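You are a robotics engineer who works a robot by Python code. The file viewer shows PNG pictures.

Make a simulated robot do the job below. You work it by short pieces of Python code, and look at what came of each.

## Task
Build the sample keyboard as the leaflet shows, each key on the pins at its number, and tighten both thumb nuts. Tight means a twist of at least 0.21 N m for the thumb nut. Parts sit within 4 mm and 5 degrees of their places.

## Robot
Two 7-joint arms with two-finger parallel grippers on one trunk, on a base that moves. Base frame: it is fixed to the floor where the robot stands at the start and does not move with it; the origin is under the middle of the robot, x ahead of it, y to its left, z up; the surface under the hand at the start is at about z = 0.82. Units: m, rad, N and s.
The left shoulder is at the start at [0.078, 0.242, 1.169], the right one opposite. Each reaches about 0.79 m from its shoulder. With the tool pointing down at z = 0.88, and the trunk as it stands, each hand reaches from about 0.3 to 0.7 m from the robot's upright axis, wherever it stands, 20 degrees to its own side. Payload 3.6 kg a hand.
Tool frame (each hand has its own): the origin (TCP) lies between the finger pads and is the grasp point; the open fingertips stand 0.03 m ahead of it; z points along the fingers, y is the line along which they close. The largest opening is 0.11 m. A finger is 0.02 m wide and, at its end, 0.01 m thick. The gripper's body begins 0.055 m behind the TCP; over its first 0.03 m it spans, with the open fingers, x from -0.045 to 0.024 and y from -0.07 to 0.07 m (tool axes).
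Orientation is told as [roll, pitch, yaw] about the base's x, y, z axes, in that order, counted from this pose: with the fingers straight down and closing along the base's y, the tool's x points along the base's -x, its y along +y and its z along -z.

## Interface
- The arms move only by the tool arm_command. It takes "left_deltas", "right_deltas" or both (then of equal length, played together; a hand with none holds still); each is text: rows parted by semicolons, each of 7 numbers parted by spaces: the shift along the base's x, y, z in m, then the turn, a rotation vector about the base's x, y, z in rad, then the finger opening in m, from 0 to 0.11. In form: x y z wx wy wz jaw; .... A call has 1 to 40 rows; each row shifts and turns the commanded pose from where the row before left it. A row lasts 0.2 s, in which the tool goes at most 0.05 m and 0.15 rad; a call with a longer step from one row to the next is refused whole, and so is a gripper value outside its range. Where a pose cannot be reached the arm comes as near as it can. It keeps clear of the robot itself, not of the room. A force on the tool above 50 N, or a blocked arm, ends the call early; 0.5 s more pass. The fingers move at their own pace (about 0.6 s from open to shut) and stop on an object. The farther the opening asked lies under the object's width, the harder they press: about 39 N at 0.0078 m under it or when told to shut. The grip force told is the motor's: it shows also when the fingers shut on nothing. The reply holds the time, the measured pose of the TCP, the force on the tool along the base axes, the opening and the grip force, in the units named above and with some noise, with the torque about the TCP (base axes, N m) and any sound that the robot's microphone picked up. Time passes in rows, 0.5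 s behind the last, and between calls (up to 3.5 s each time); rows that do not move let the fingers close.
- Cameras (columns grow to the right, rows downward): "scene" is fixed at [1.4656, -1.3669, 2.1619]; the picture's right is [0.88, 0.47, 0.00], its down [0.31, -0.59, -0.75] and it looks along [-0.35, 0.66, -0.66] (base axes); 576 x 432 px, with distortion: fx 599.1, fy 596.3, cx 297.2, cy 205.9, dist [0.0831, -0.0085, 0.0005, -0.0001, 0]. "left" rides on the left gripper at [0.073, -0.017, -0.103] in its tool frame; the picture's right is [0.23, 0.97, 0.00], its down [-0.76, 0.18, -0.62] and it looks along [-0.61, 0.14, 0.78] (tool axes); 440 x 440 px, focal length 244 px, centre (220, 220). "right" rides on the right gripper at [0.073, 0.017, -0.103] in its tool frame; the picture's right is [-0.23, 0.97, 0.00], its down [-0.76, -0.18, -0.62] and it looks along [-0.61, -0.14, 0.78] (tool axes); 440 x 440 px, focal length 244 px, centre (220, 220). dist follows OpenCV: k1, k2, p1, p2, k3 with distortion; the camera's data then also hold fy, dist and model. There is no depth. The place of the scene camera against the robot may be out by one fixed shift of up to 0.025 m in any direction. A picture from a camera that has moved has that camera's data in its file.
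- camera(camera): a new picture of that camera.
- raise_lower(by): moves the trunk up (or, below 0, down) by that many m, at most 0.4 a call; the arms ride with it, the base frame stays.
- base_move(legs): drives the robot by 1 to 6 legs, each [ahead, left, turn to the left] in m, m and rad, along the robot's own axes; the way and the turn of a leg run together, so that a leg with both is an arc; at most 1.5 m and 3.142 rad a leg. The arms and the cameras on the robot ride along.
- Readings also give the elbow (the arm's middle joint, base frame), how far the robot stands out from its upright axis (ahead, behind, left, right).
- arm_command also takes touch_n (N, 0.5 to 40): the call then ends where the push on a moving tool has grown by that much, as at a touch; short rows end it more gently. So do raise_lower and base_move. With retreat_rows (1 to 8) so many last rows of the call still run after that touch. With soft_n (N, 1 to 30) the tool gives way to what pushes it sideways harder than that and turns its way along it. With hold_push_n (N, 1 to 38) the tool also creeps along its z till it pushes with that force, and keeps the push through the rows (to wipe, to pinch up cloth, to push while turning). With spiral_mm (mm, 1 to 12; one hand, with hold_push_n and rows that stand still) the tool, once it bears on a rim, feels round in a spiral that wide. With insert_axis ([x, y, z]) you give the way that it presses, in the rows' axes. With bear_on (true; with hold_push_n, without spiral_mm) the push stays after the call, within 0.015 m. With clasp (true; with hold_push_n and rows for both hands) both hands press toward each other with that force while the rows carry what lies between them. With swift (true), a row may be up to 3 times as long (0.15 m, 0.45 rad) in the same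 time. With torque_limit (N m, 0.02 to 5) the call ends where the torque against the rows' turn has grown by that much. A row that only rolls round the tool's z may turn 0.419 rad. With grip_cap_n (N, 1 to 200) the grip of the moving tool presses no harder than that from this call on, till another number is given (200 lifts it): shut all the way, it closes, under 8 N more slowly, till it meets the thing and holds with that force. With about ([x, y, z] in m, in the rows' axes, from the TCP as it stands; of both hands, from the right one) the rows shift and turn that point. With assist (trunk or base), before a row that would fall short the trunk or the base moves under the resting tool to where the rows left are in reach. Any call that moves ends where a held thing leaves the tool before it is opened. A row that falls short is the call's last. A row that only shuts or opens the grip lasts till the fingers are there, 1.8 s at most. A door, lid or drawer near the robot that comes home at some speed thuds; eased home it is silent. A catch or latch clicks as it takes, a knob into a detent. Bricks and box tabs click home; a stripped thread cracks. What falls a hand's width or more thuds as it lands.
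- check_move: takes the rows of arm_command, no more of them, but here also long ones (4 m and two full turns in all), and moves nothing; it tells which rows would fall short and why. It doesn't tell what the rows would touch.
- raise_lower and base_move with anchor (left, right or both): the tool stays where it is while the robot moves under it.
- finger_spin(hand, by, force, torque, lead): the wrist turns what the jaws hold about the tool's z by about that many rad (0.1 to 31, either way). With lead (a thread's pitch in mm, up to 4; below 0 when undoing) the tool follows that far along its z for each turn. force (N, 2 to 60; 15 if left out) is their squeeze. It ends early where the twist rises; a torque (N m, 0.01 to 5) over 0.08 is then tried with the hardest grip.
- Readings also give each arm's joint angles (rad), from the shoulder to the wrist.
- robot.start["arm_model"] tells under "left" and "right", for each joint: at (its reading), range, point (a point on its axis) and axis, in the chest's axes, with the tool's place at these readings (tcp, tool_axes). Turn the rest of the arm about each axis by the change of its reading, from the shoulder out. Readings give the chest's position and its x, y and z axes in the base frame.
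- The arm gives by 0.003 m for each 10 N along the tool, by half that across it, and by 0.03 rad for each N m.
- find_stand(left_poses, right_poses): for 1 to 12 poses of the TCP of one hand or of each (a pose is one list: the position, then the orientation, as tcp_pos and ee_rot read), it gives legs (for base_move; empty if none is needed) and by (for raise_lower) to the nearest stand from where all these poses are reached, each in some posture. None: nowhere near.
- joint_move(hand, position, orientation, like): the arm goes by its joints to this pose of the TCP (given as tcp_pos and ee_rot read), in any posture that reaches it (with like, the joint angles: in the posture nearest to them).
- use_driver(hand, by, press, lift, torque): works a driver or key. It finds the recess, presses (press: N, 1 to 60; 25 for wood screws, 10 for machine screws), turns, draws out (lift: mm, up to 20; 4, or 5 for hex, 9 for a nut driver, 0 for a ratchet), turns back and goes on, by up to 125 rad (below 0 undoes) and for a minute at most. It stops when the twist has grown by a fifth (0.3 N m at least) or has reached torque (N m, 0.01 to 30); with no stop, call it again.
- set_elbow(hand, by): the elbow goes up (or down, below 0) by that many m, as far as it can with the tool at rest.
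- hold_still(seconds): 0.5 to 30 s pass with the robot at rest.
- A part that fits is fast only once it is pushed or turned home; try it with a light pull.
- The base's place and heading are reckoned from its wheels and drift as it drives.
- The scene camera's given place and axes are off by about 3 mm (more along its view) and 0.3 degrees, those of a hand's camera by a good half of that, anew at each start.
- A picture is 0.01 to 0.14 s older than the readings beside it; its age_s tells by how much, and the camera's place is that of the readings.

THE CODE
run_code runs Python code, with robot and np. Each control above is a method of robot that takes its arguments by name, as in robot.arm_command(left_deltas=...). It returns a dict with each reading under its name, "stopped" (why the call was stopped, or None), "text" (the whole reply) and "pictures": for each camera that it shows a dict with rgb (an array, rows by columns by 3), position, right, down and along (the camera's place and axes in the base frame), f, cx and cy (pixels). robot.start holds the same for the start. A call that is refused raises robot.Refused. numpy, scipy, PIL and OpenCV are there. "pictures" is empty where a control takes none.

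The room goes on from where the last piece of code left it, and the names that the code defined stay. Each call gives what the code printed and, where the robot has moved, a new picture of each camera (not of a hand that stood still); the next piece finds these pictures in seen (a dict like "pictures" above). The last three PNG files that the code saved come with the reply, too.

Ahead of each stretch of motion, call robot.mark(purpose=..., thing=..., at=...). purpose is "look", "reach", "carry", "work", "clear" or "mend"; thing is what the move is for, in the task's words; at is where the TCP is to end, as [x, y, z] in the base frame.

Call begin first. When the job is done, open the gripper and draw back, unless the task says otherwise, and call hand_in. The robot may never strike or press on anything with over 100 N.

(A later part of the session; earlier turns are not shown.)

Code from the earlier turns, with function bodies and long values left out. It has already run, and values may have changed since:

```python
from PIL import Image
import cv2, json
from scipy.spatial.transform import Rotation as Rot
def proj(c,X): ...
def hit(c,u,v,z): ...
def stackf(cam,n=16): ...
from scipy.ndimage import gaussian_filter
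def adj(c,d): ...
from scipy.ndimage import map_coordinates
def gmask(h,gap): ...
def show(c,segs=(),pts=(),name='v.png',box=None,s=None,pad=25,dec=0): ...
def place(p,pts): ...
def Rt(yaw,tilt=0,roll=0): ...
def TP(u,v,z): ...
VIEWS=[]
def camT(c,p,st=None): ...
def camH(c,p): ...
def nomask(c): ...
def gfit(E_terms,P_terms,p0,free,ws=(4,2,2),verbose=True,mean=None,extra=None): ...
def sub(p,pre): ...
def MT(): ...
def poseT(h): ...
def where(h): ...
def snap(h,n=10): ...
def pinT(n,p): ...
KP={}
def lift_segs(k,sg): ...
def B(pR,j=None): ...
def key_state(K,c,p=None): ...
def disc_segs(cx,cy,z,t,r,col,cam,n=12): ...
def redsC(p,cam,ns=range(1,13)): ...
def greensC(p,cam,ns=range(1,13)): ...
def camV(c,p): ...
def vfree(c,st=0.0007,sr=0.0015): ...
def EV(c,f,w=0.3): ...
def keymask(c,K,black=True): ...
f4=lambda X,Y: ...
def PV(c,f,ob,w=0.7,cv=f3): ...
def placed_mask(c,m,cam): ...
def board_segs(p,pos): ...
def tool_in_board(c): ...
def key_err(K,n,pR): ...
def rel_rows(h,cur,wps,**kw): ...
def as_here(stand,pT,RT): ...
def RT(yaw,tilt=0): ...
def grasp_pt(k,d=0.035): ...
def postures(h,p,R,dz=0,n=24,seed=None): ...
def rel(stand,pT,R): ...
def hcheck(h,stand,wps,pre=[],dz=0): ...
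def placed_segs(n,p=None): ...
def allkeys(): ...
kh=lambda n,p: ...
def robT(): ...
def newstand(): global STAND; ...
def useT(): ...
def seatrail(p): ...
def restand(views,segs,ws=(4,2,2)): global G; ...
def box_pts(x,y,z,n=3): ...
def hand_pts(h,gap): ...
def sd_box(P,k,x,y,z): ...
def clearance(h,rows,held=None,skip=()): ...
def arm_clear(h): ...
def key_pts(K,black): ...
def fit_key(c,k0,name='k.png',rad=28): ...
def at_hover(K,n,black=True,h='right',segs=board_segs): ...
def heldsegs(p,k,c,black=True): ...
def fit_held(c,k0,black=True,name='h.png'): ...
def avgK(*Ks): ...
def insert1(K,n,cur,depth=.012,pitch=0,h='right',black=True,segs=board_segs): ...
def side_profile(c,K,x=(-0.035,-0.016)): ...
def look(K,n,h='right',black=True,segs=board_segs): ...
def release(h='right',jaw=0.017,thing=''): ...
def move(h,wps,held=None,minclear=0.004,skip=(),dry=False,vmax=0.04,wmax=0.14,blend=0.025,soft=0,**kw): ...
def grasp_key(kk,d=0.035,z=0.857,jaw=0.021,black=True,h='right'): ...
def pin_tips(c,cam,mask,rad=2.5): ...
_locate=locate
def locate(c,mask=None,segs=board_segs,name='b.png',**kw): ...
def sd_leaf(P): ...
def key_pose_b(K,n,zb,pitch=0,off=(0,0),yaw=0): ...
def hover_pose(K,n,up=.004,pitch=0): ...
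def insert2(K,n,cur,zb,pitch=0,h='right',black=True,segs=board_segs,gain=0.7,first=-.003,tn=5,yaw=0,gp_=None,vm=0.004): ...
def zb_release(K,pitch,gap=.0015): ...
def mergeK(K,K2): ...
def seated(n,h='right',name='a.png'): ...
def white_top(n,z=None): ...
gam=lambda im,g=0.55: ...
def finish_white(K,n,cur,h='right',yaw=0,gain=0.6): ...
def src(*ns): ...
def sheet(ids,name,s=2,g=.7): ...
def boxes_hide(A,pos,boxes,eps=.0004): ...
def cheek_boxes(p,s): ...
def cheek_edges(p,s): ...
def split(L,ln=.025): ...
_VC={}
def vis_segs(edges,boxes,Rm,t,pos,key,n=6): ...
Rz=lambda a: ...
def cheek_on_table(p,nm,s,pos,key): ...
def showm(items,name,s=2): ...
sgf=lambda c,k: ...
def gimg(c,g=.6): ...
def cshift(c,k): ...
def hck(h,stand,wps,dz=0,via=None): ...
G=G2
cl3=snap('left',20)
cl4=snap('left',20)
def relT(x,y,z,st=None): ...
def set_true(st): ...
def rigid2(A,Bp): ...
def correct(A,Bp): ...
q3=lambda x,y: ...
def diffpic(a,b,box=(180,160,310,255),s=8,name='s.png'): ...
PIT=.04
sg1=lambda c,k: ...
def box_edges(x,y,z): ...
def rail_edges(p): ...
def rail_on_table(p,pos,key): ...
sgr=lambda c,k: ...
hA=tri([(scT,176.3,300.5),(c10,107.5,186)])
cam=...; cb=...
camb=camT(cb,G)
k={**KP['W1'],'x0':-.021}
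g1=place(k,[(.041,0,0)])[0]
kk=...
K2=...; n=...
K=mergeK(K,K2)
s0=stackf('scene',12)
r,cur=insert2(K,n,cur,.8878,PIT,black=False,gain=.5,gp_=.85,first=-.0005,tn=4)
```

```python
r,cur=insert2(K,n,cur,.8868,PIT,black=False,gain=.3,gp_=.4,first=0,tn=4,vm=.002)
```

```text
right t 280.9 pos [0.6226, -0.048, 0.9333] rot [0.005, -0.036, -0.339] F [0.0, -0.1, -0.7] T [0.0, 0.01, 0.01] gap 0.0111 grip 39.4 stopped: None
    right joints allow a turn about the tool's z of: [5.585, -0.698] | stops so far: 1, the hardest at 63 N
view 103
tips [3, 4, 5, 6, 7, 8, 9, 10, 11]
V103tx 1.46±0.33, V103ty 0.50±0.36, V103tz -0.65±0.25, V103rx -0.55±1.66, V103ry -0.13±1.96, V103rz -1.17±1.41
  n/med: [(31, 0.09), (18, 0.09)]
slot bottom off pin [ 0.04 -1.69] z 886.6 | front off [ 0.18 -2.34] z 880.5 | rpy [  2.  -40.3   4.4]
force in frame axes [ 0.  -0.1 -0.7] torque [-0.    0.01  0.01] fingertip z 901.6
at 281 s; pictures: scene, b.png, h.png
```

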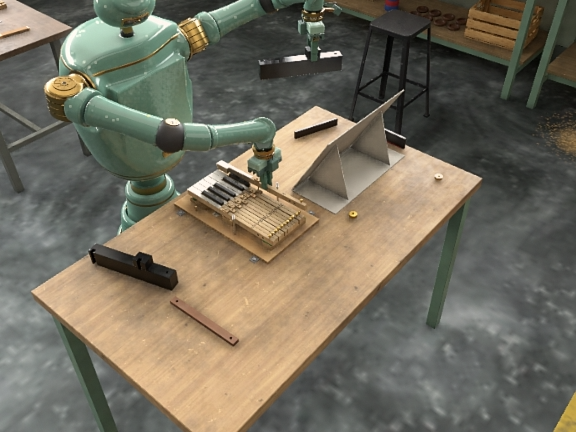

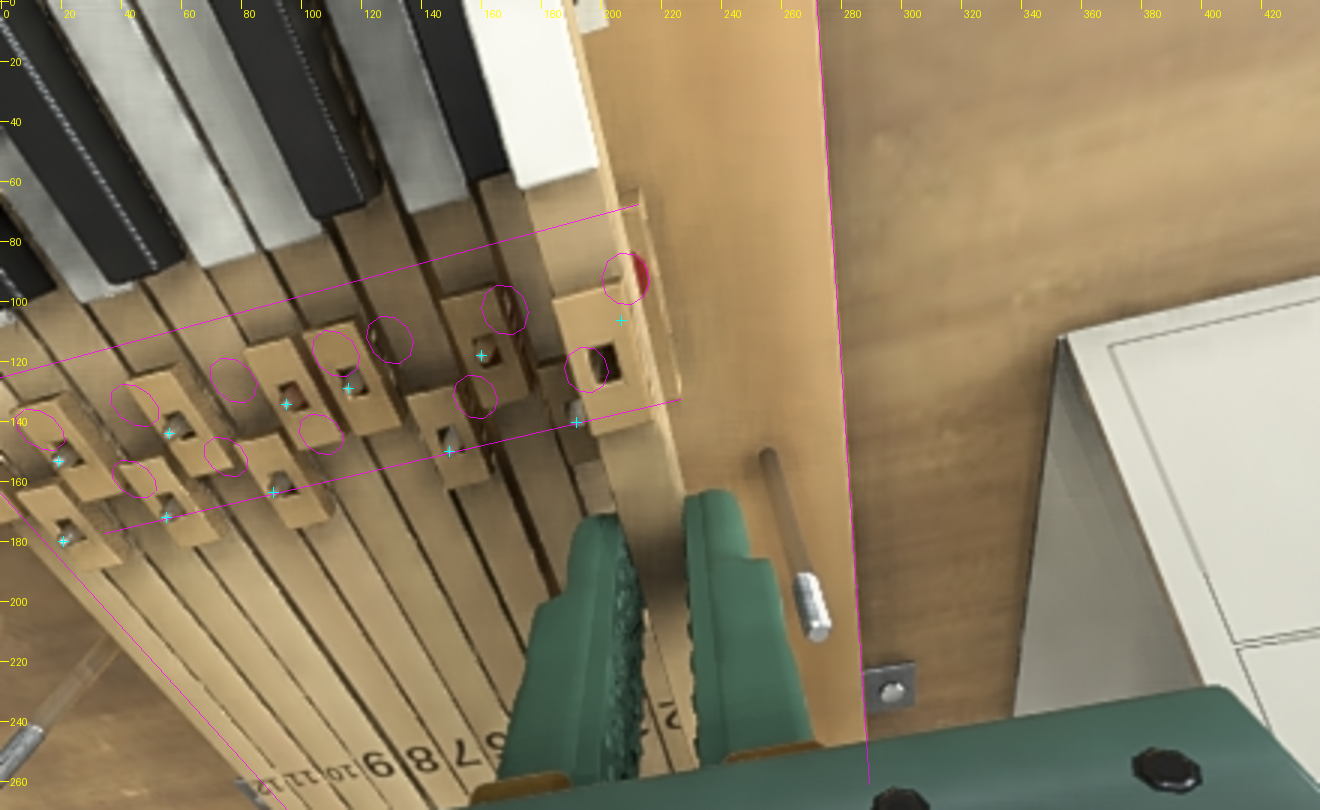

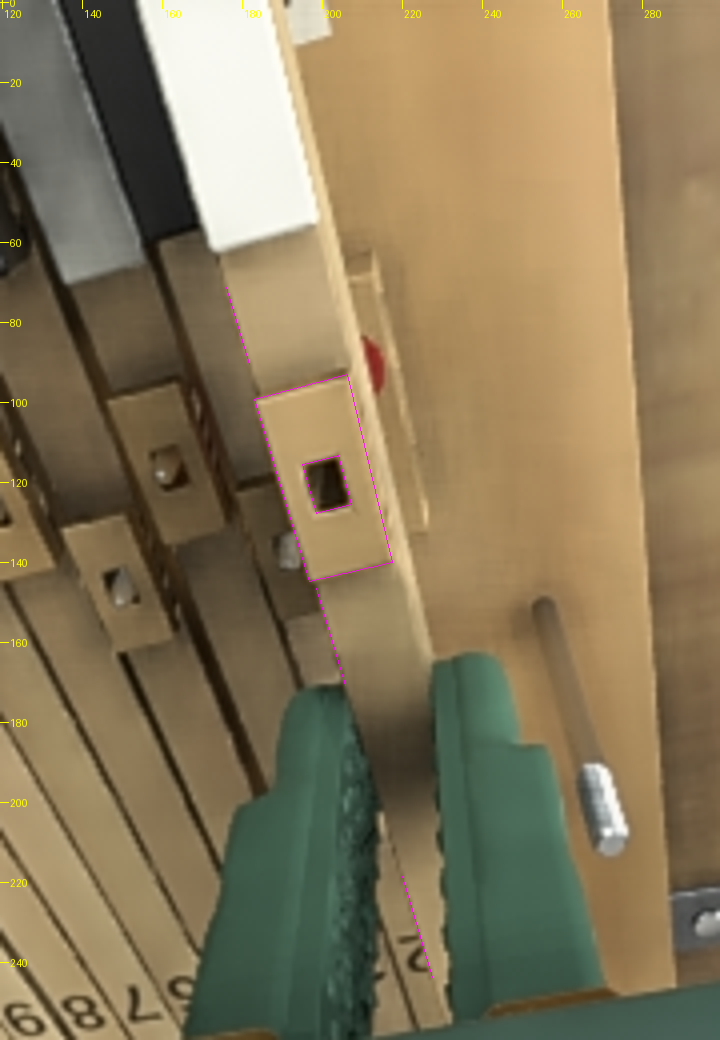

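```python
r,cur=insert2(K,n,cur,.8864,PIT,black=False,gain=.45,gp_=.55,first=0,tn=4,vm=.002)
```

```text
right t 281.5 pos [0.6233, -0.0478, 0.9327] rot [0.002, -0.036, -0.35] F [-0.6, 0.5, -1.1] T [0.0, 0.01, 0.02] gap 0.0111 grip 39.5 stopped: None
    right joints allow a turn about the tool's z of: [5.585, -0.698] | stops so far: 1, the hardest at 63 N
view 104
tips [9, 10]
V104tx -0.08±0.57, V104ty 0.48±0.46, V104tz 0.16±0.57, V104rx -0.04±1.95, V104ry 0.02±1.97, V104rz -0.19±1.65
  n/med: [(30, 0.09), (4, 1.34)]
slot bottom off pin [-1.02 -0.38] z 886.6 | front off [-0.92  0.48] z 880.5 | rpy [  3.9 -40.4  -5.7]
force in frame axes [-0.7  0.3 -1.1] torque [-0.    0.01  0.02] fingertip z 901.6
at 282 s; pictures: scene, b.png, h.png
```

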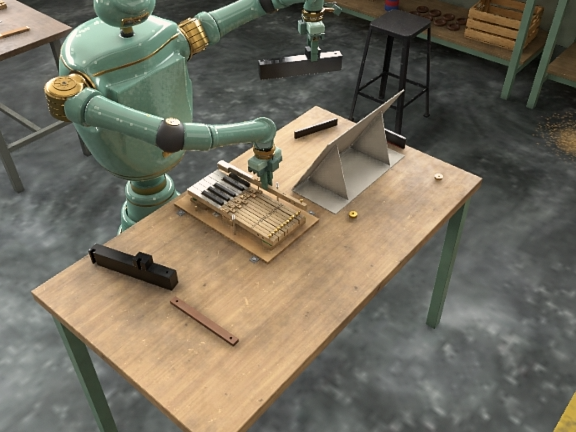

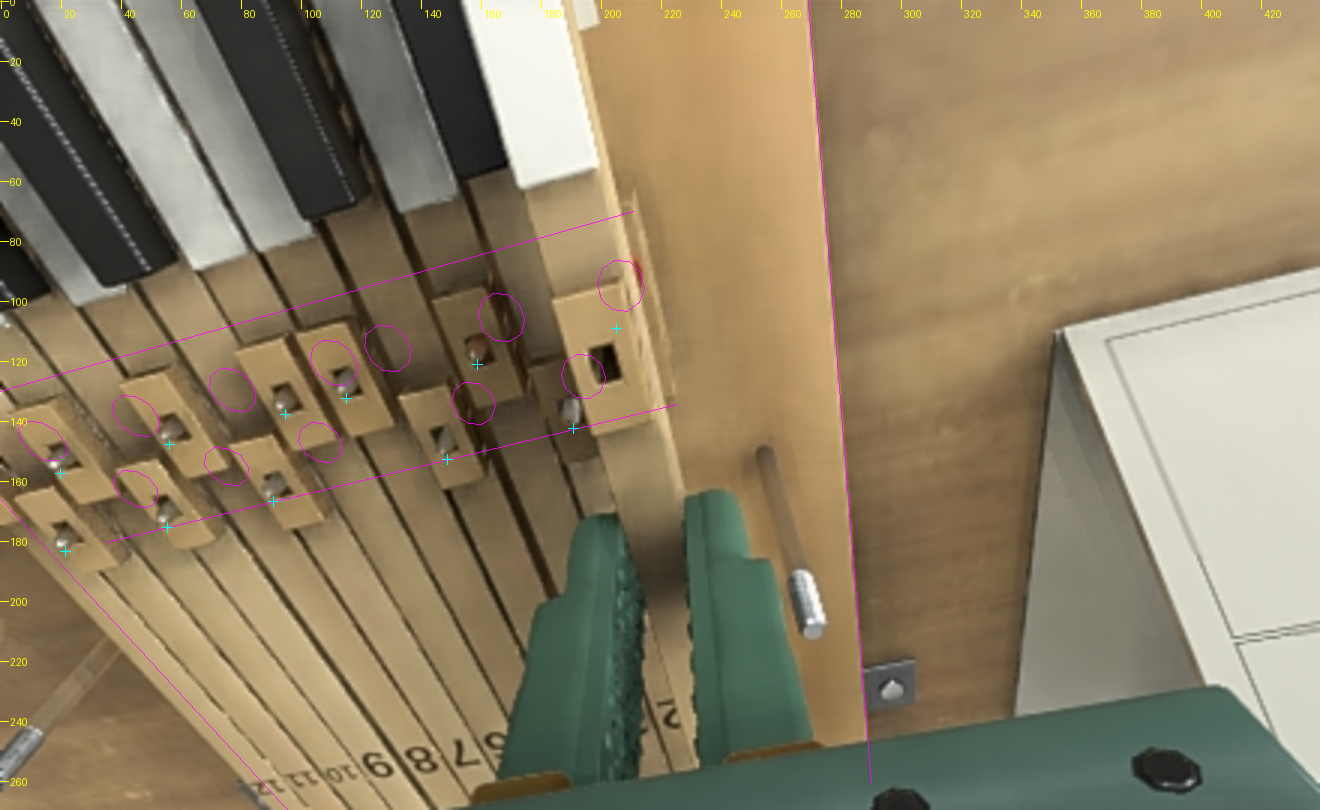

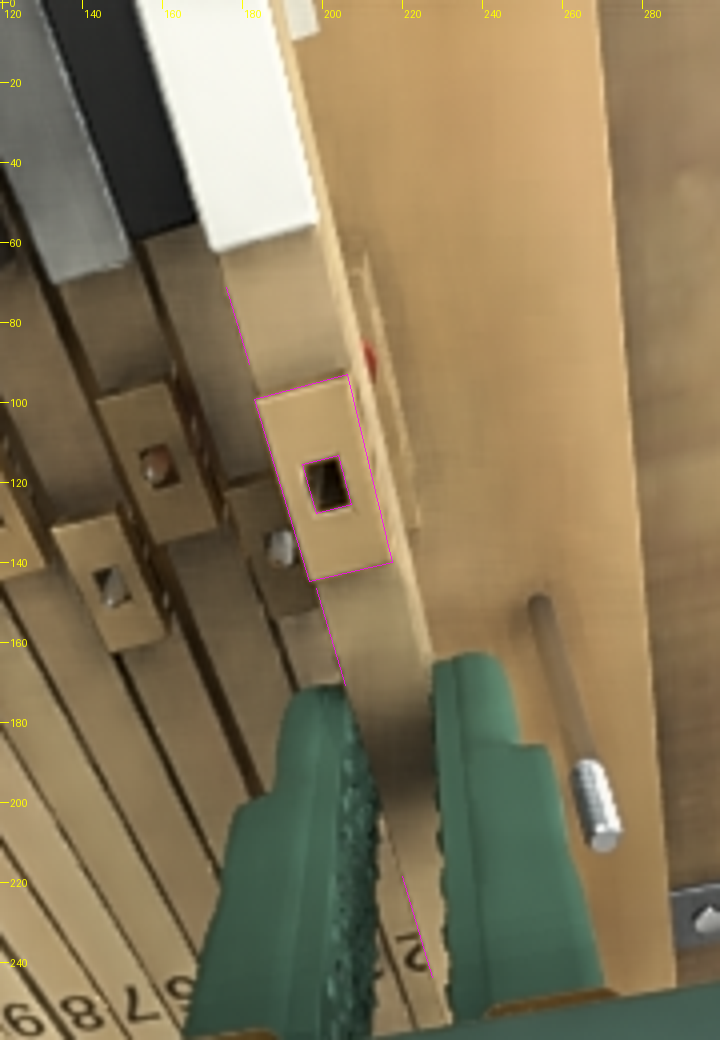

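```python
def locate(c,mask=None,segs=board_segs,name='b.png',rng=.005,**kw):
    mask=c['mask'] if mask is None else mask; i='V%s'%c['id']; cam0=camT(c,G)
    g=c['flt'].min(2); s=np.clip(gaussian_filter(g,0.7)-gaussian_filter(g,2.2),-5,35)*mask; P_=np.array([pinT(n_,G) for n_ in range(1,13)]); best=(-1e9,)
    for du in np.arange(-rng,rng+1e-6,.00025):
        for dv in np.arange(-rng,rng+1e-6,.00025):
            for dz in(-.001,0,.001):
                uv=proj(cam0,P_-[du,dv,dz]); v=map_coordinates(s,[uv[:,1],uv[:,0]],order=1,cval=0).sum()
                if v>best[0]: best=(v,du,dv,dz)
    init=[*best[1:],0,0,0]; tips=pin_tips(c,adj(cam0,np.array(init)),mask,rad=2.0); print('tips',list(tips))
    pts=[PV(c,pinT,tips,0.6,lambda a,b:(a,b))] if tips else []
    return _locate(c,mask,segs,ws=(2,2),name=name,init=init,pts=pts,st=.003)
c=VIEWS[-1]; locate(c,keymask(c,K)); cur=tool_in_board(c); key_err(K,n,cur)
```

```text
tips [3, 4, 5, 6, 7, 8, 9, 10, 11]
V104tx 1.77±0.33, V104ty 0.77±0.37, V104tz 0.24±0.26, V104rx -1.18±1.69, V104ry -0.13±1.97, V104rz -0.26±1.43
  n/med: [(29, 0.06), (18, 0.14)]
slot bottom off pin [ 0.86 -0.26] z 886.7 | front off [0.95 0.6 ] z 880.6 | rpy [  2.8 -40.5  -5.7]
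at 282 s; pictures: b.png
```

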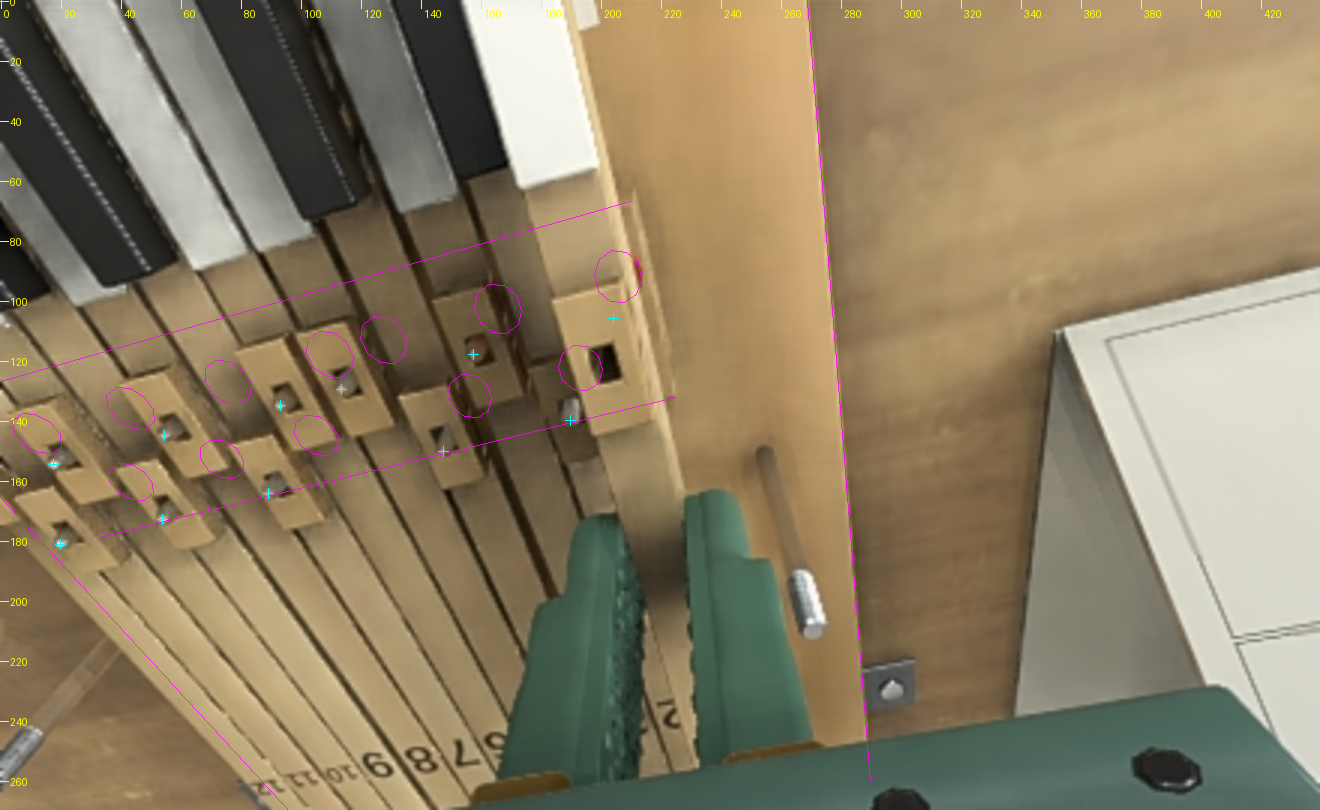

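```python
r,cur=insert2(K,n,cur,.875,PIT,black=False,gain=0,gp_=.3,first=0,tn=6,vm=.003)
s1=stackf('scene',12); diffpic(s0,s1,s=7)
```

```text
right t 282.8 pos [0.624, -0.0475, 0.922] rot [0.002, -0.036, -0.35] F [0.5, -0.4, -0.3] T [-0.02, 0.0, 0.0] gap 0.0111 grip 38.6 stopped: None
    right joints allow a turn about the tool's z of: [5.585, -0.698] | stops so far: 1, the hardest at 63 N
view 105
tips [2, 3, 4, 5, 6, 7, 8, 9, 10, 11]
V105tx 0.37±0.31, V105ty 2.23±0.33, V105tz 0.04±0.24, V105rx -0.26±1.59, V105ry -0.02±1.97, V105rz -1.41±1.36
  n/med: [(29, 0.1), (20, 0.09)]
slot bottom off pin [ 0.82 -0.24] z 875.8 | front off [0.93 0.5 ] z 869.4 | rpy [  0.4 -42.6  -4.9]
force in frame axes [ 0.6 -0.2 -0.3] torque [-0.02 -0.01  0.  ] fingertip z 890.9
at 283 s; pictures: scene, right, b.png, h.png, s.png
```

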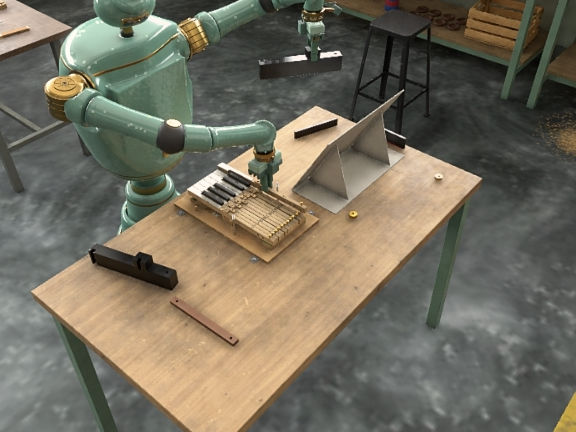

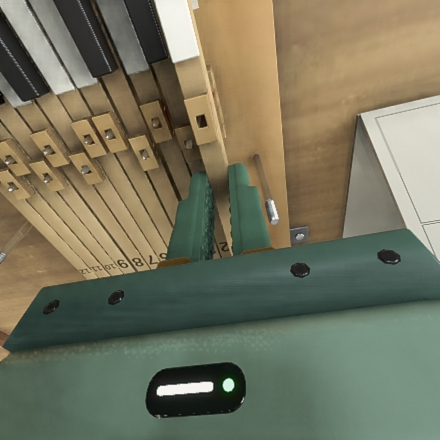

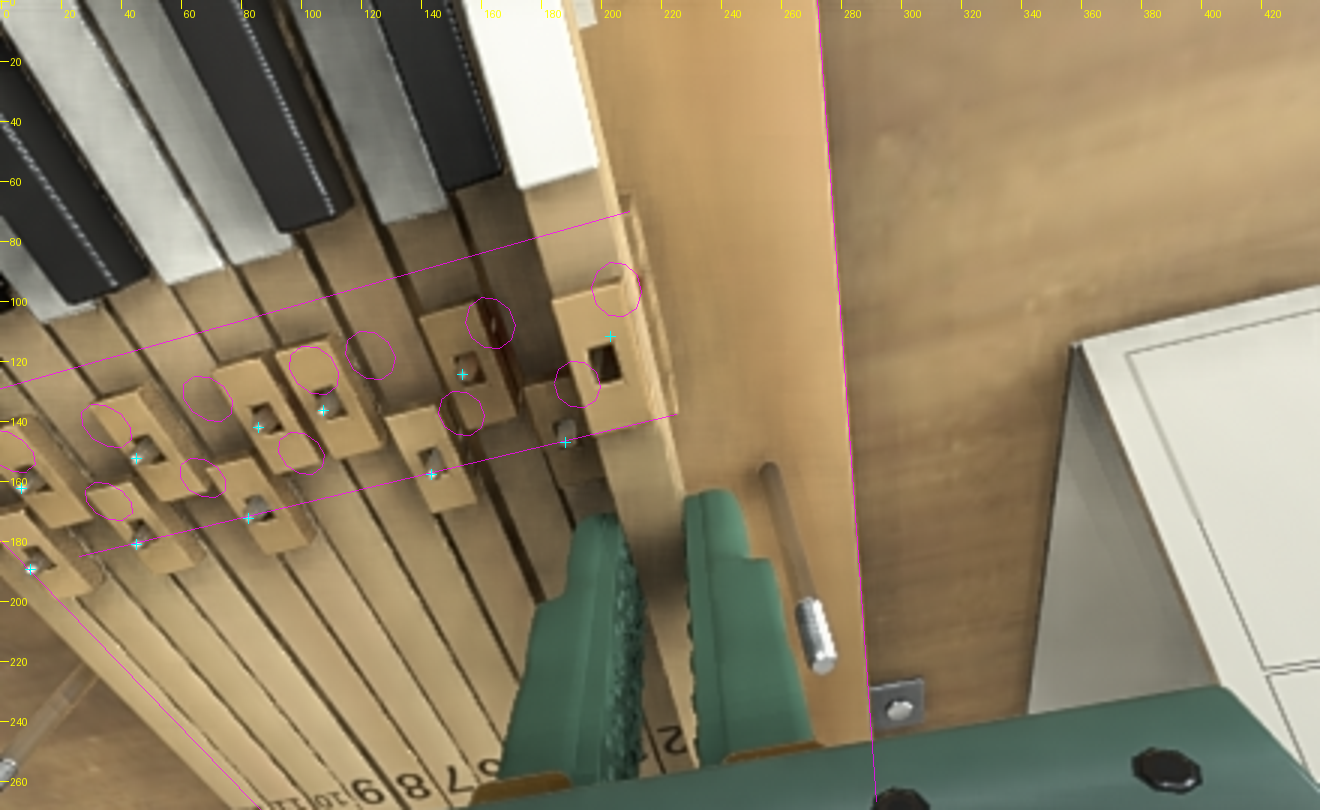

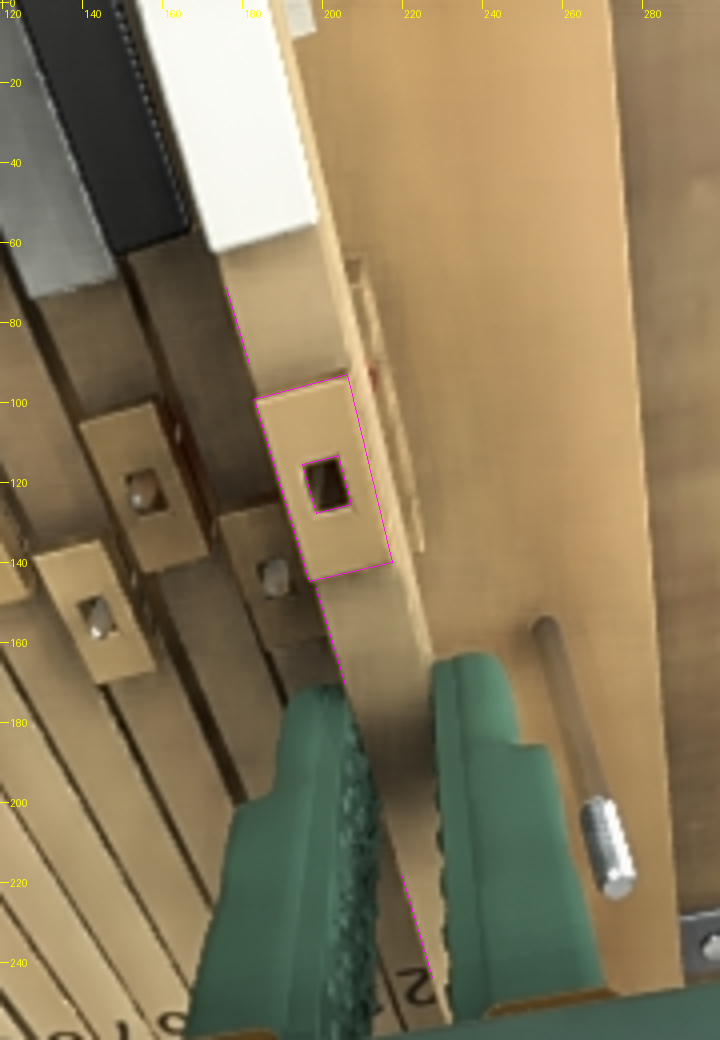

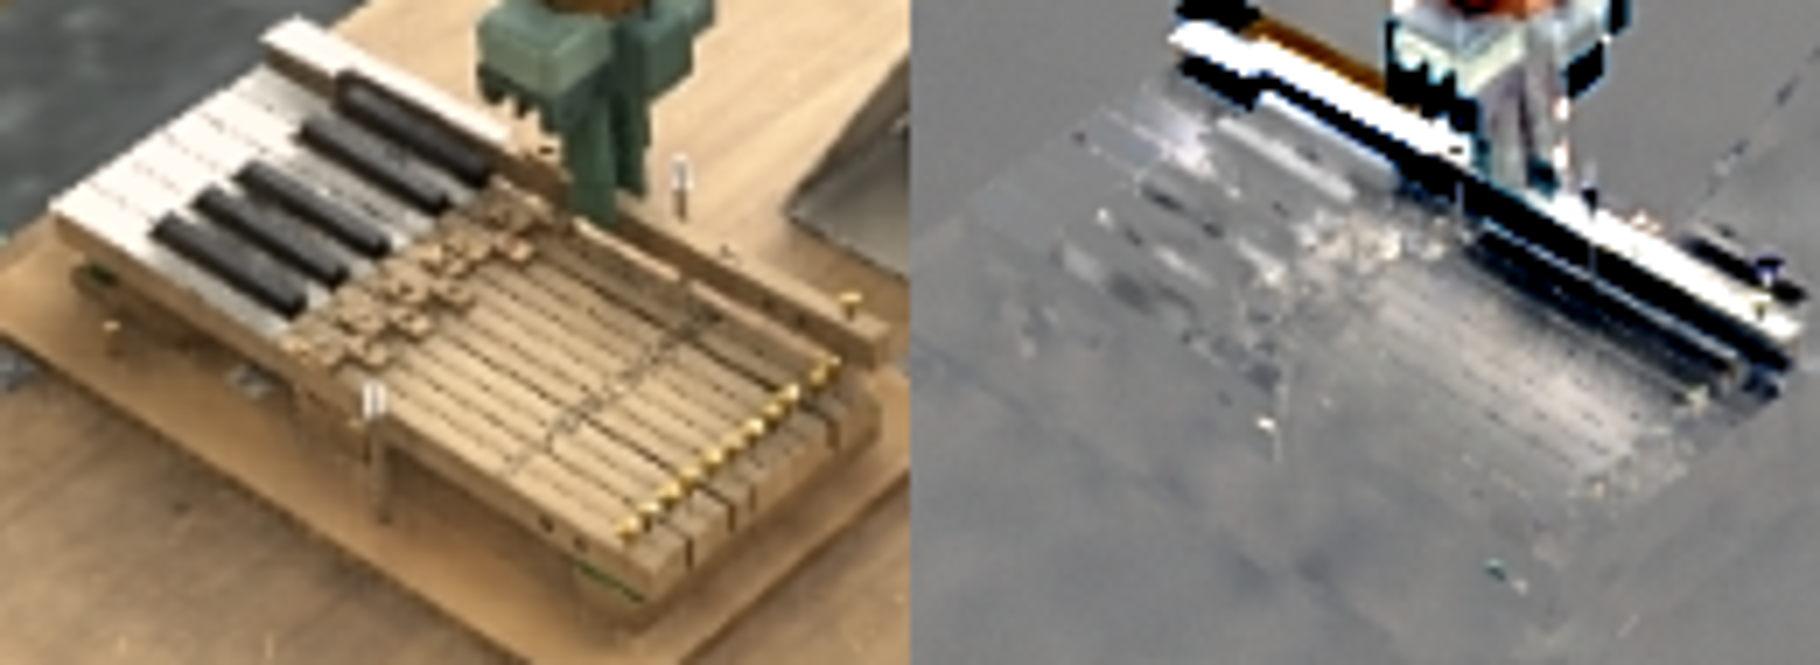

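```python
ok,cur=finish_white(K,n,cur,gain=.85)
if ok: p=release(thing='white key 1',jaw=.016); seated(n)
```

```text
right t 284.4 pos [0.6247, -0.0474, 0.9074] rot [0.004, -0.036, -0.345] F [0.3, 0.8, -0.5] T [0.01, 0.01, -0.03] gap 0.0111 grip 39.5 stopped: None
    right joints allow a turn about the tool's z of: [5.585, -0.698] | stops so far: 1, the hardest at 63 N
view 106
tips [2, 3, 4, 5, 6, 7, 8, 9]
V106tx -0.18±0.28, V106ty 0.86±0.33, V106tz -1.25±0.23, V106rx -0.44±1.69, V106ry 0.02±1.97, V106rz -0.65±1.46
  n/med: [(28, 0.06), (16, 0.18)]
slot bottom off pin [ 0.69 -0.74] z 862.1 | front off [ 0.81 -0.88] z 856.2 | rpy [  4.3 -39.2   0.9]
force in frame axes [ 0.   0.9 -0.5] torque [ 0.01  0.01 -0.03] fingertip z 877.1
h_x 40.77±0.11, h_y -0.43±0.08, h_z 19.47±0.36, h_a 2.55±1.84, h_e 0.00±0.10
  n/med: [(117, 0.13)]
ok to release: True
gap 0.0162 F [0.1, -0.4, 0.4]
view 107
tips [1, 2, 3, 4, 5, 6, 7, 8, 9]
V107tx -0.18±0.28, V107ty 0.70±0.29, V107tz -1.63±0.23, V107rx 0.53±1.60, V107ry 0.03±1.97, V107rz -1.05±1.43
  n/med: [(25, 0.08), (18, 0.12)]
su_ -0.76±0.13, sv_ -0.11±0.10, sz_ 882.97±0.59
  n/med: [(99, 0.39)]
at 286 s; pictures: scene, right, h.png, a.png, s.png
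```

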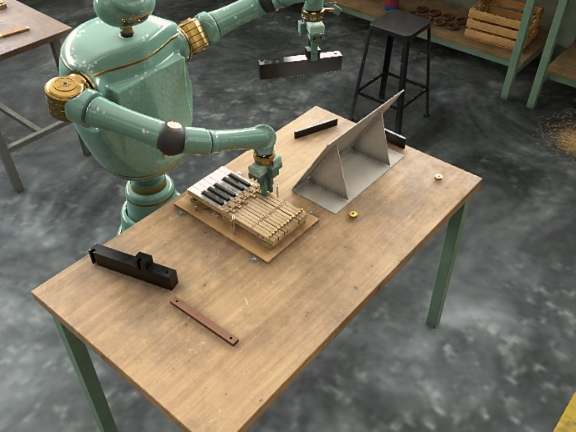

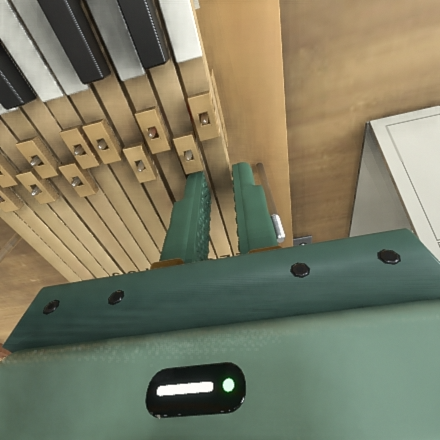

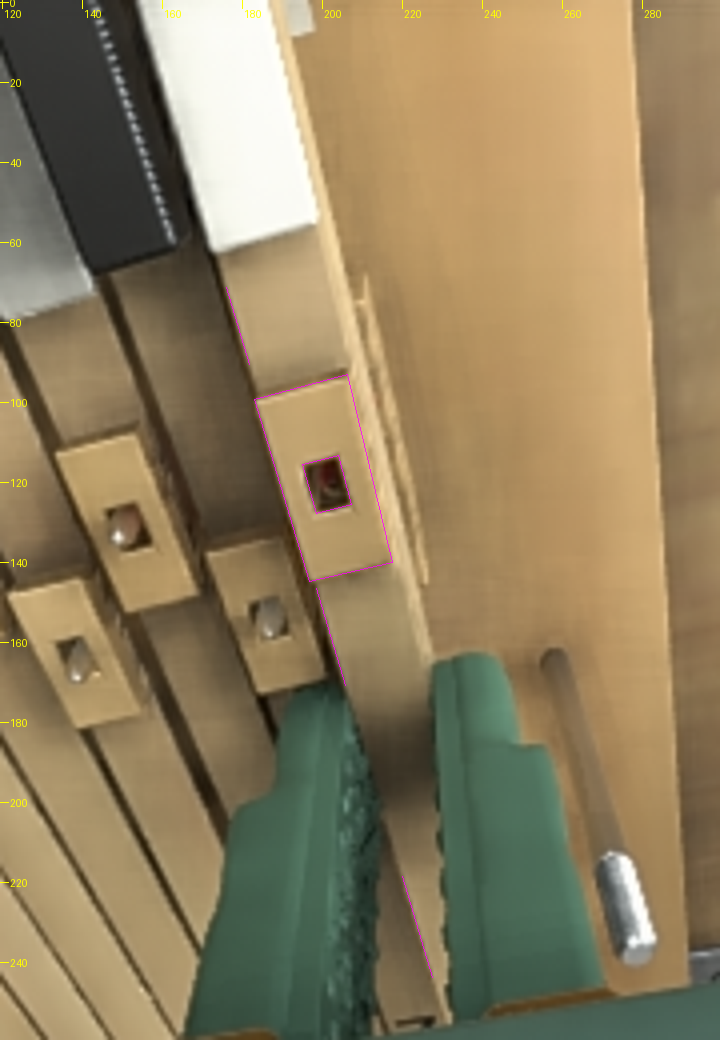

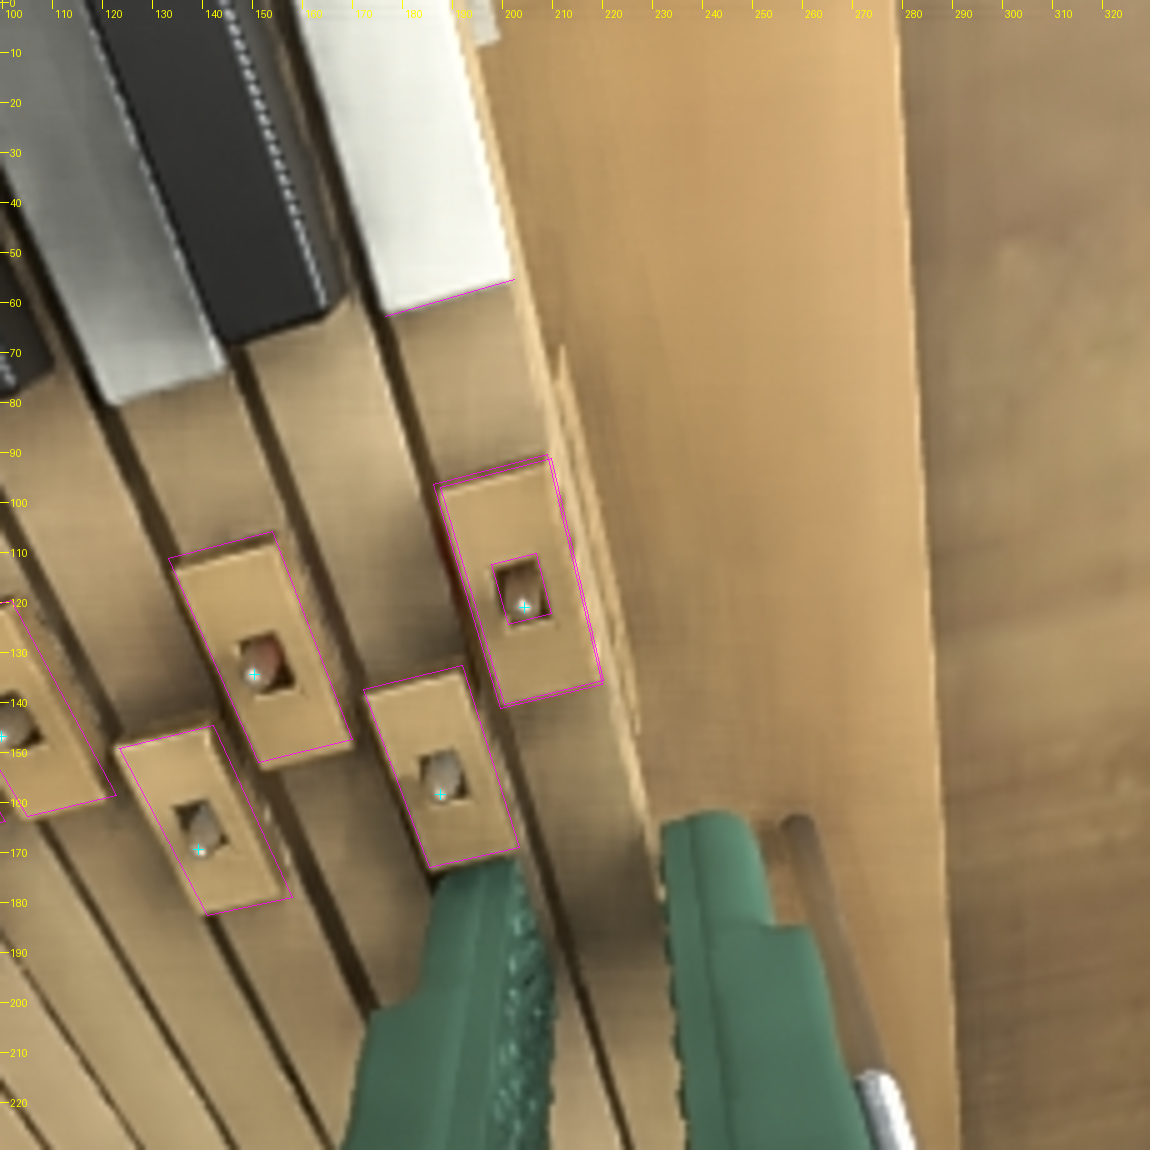

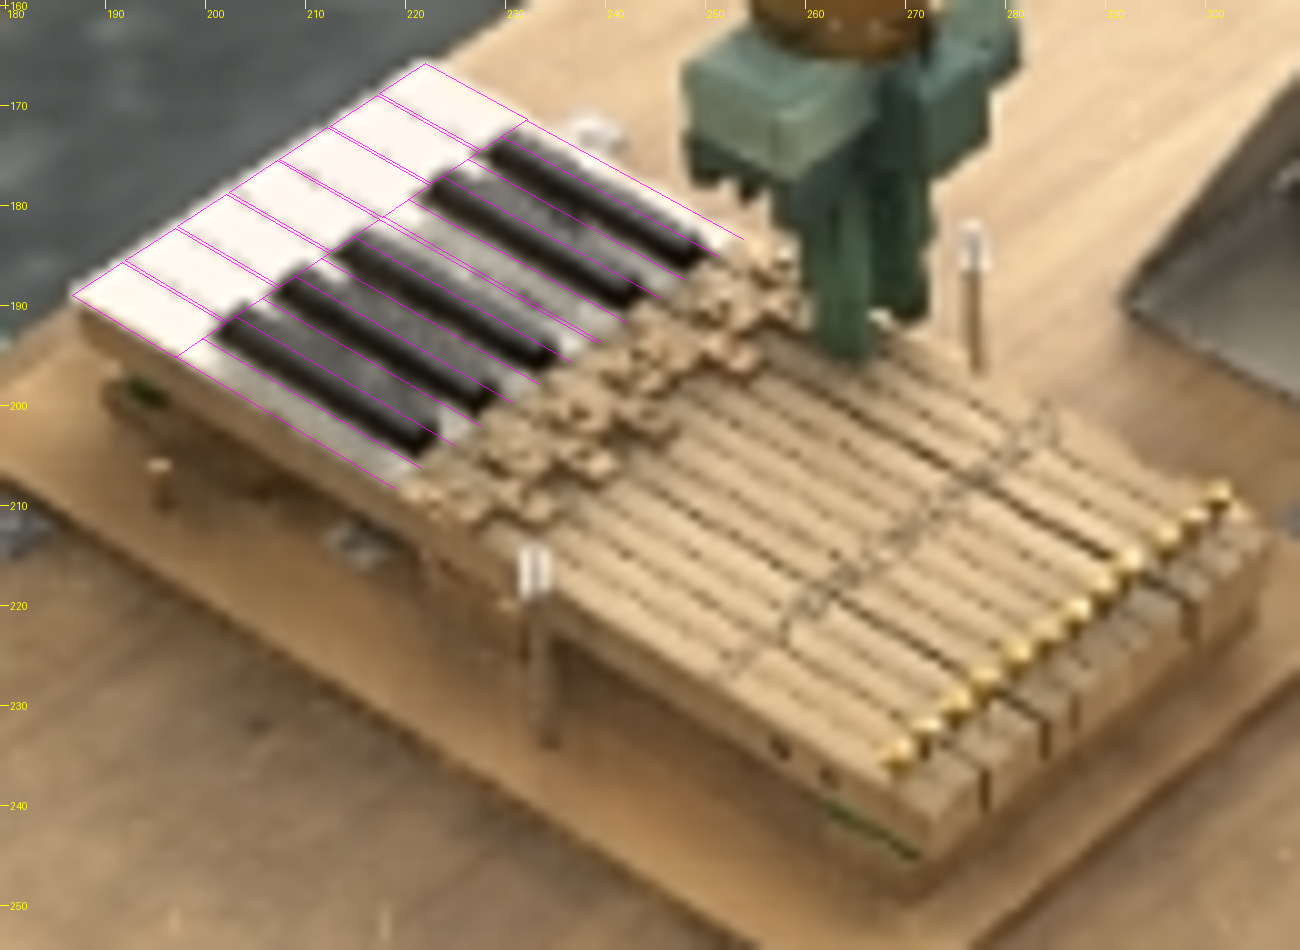

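```python
FL=np.diag([1.,-1,-1])
def held_R(k): return FL@Rot.from_euler('xyz',[k['r'],k['p'],k['a']]).as_matrix()
def held_t(k,p): return np.array([k['x'],k['y'],k['z']])-held_R(k)@[0,0,p['ch']]
def held_cheek(p,k,s,c,part='all'):
    E_=cheek_edges(p,s); sg=vis_segs(E_,cheek_boxes(p,s),held_R(k),held_t(k,p),camH(c,G)['position'],('held',c['hand'],s))
    return [q_ for q_ in sg if max(q_[0][0],q_[1][0])>-.03 and max(q_[0][2],q_[1][2])<k['z']+.01]
def fit_cheek_held(c,k0,s,name='h.png',sd=None):
    cg_=gimg(c); m=gmask(c['hand'],c['gap']); cam={**nomask(camH(cg_,G)),'mask':np.maximum(m,(np.mgrid[:440,:440][0]<150).astype(np.uint8))}
    cv2.fillConvexPoly(cam['mask'],cv2.convexHull(proj(cam,[held_t(k0,G)+held_R(k0)@[x,y,G['cbh']] for x in(G['cb0']-.004,G['cb1']+.004) for y in(-.015,.015)]).astype(np.float32)).round().astype(np.int32),1)
    p={**G,**{'h_'+a:b for a,b in k0.items()}}
    p=gfit([(lambda p:cam,lambda p:held_cheek(p,sub(p,'h_'),s,c),0.3)],[],p,sd or dict(h_x=.003,h_y=.002,h_z=.001,h_a=.005,h_p=.004),ws=(3,2,2))
    k=sub(p,'h_')
    if name: show({**cam,'rgb':gam(c['flt'],.6)},held_cheek(G,k,s,c),name=name,box=(120,0,330,260),s=4)
    return k
_VC.clear()
k0=dict(x=.0785,y=0.,z=.0273,r=0.,p=0.,a=0.)
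KC=fit_cheek_held(cl3,k0,1,name=None)
for c in (cl4,VIEWS[73],VIEWS[75]): fit_cheek_held(c,KC,1,name=None)
cb=snap('left',24); KC2=fit_cheek_held(cb,KC,1)
d=np.clip(128+3*(gam(cb['flt'],.6).astype(float)-gam(cl4['flt'],.6))[0:270,150:330],0,255).astype(np.uint8)
Image.fromarray(np.hstack([gam(c['flt'],.6)[0:270,150:330] for c in(cl4,cb)]+[d])).resize((540*3,270*3),Image.BICUBIC).save('a.png')
# the scene camera sees the whole cheek from the side
sc=stackf('scene',16); sc['stand']=0; pl,Rl=poseT('left')
def cheek_in_T(p,k,s,pR,pos,key): return vis_segs(cheek_edges(p,s),cheek_boxes(p,s),pR[1]@held_R(k),pR[0]+pR[1]@held_t(k,p),pos,key)
show({**camT(sc,G),'rgb':gam(sc['flt'],.6)},cheek_in_T(G,KC,1,(pl,Rl),camT(sc,G)['position'],'sc1'),name='s.png',box=(245,25,360,95),s=12)
```

```text
h_x 78.32±0.12, h_y 0.13±0.06, h_z 27.19±0.23, h_a 3.87±1.60, h_p 2.20±3.24
  n/med: [(288, 0.27)]
h_x 78.36±0.12, h_y 0.16±0.06, h_z 26.86±0.22, h_a 3.07±1.58, h_p 6.40±2.96
  n/med: [(285, 0.17)]
h_x 79.02±0.13, h_y 0.30±0.07, h_z 26.47±0.24, h_a 2.97±2.01, h_p 7.69±2.99
  n/med: [(281, 0.43)]
h_x 79.21±0.14, h_y 0.71±0.08, h_z 26.52±0.26, h_a -0.25±2.19, h_p 7.15±3.15
  n/med: [(275, 0.57)]
view 108
h_x 79.32±0.14, h_y 0.33±0.06, h_z 25.76±0.25, h_a -0.63±1.94, h_p 6.98±2.92
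  n/med: [(274, 0.29)]
at 286 s; pictures: h.png, a.png, s.png
```

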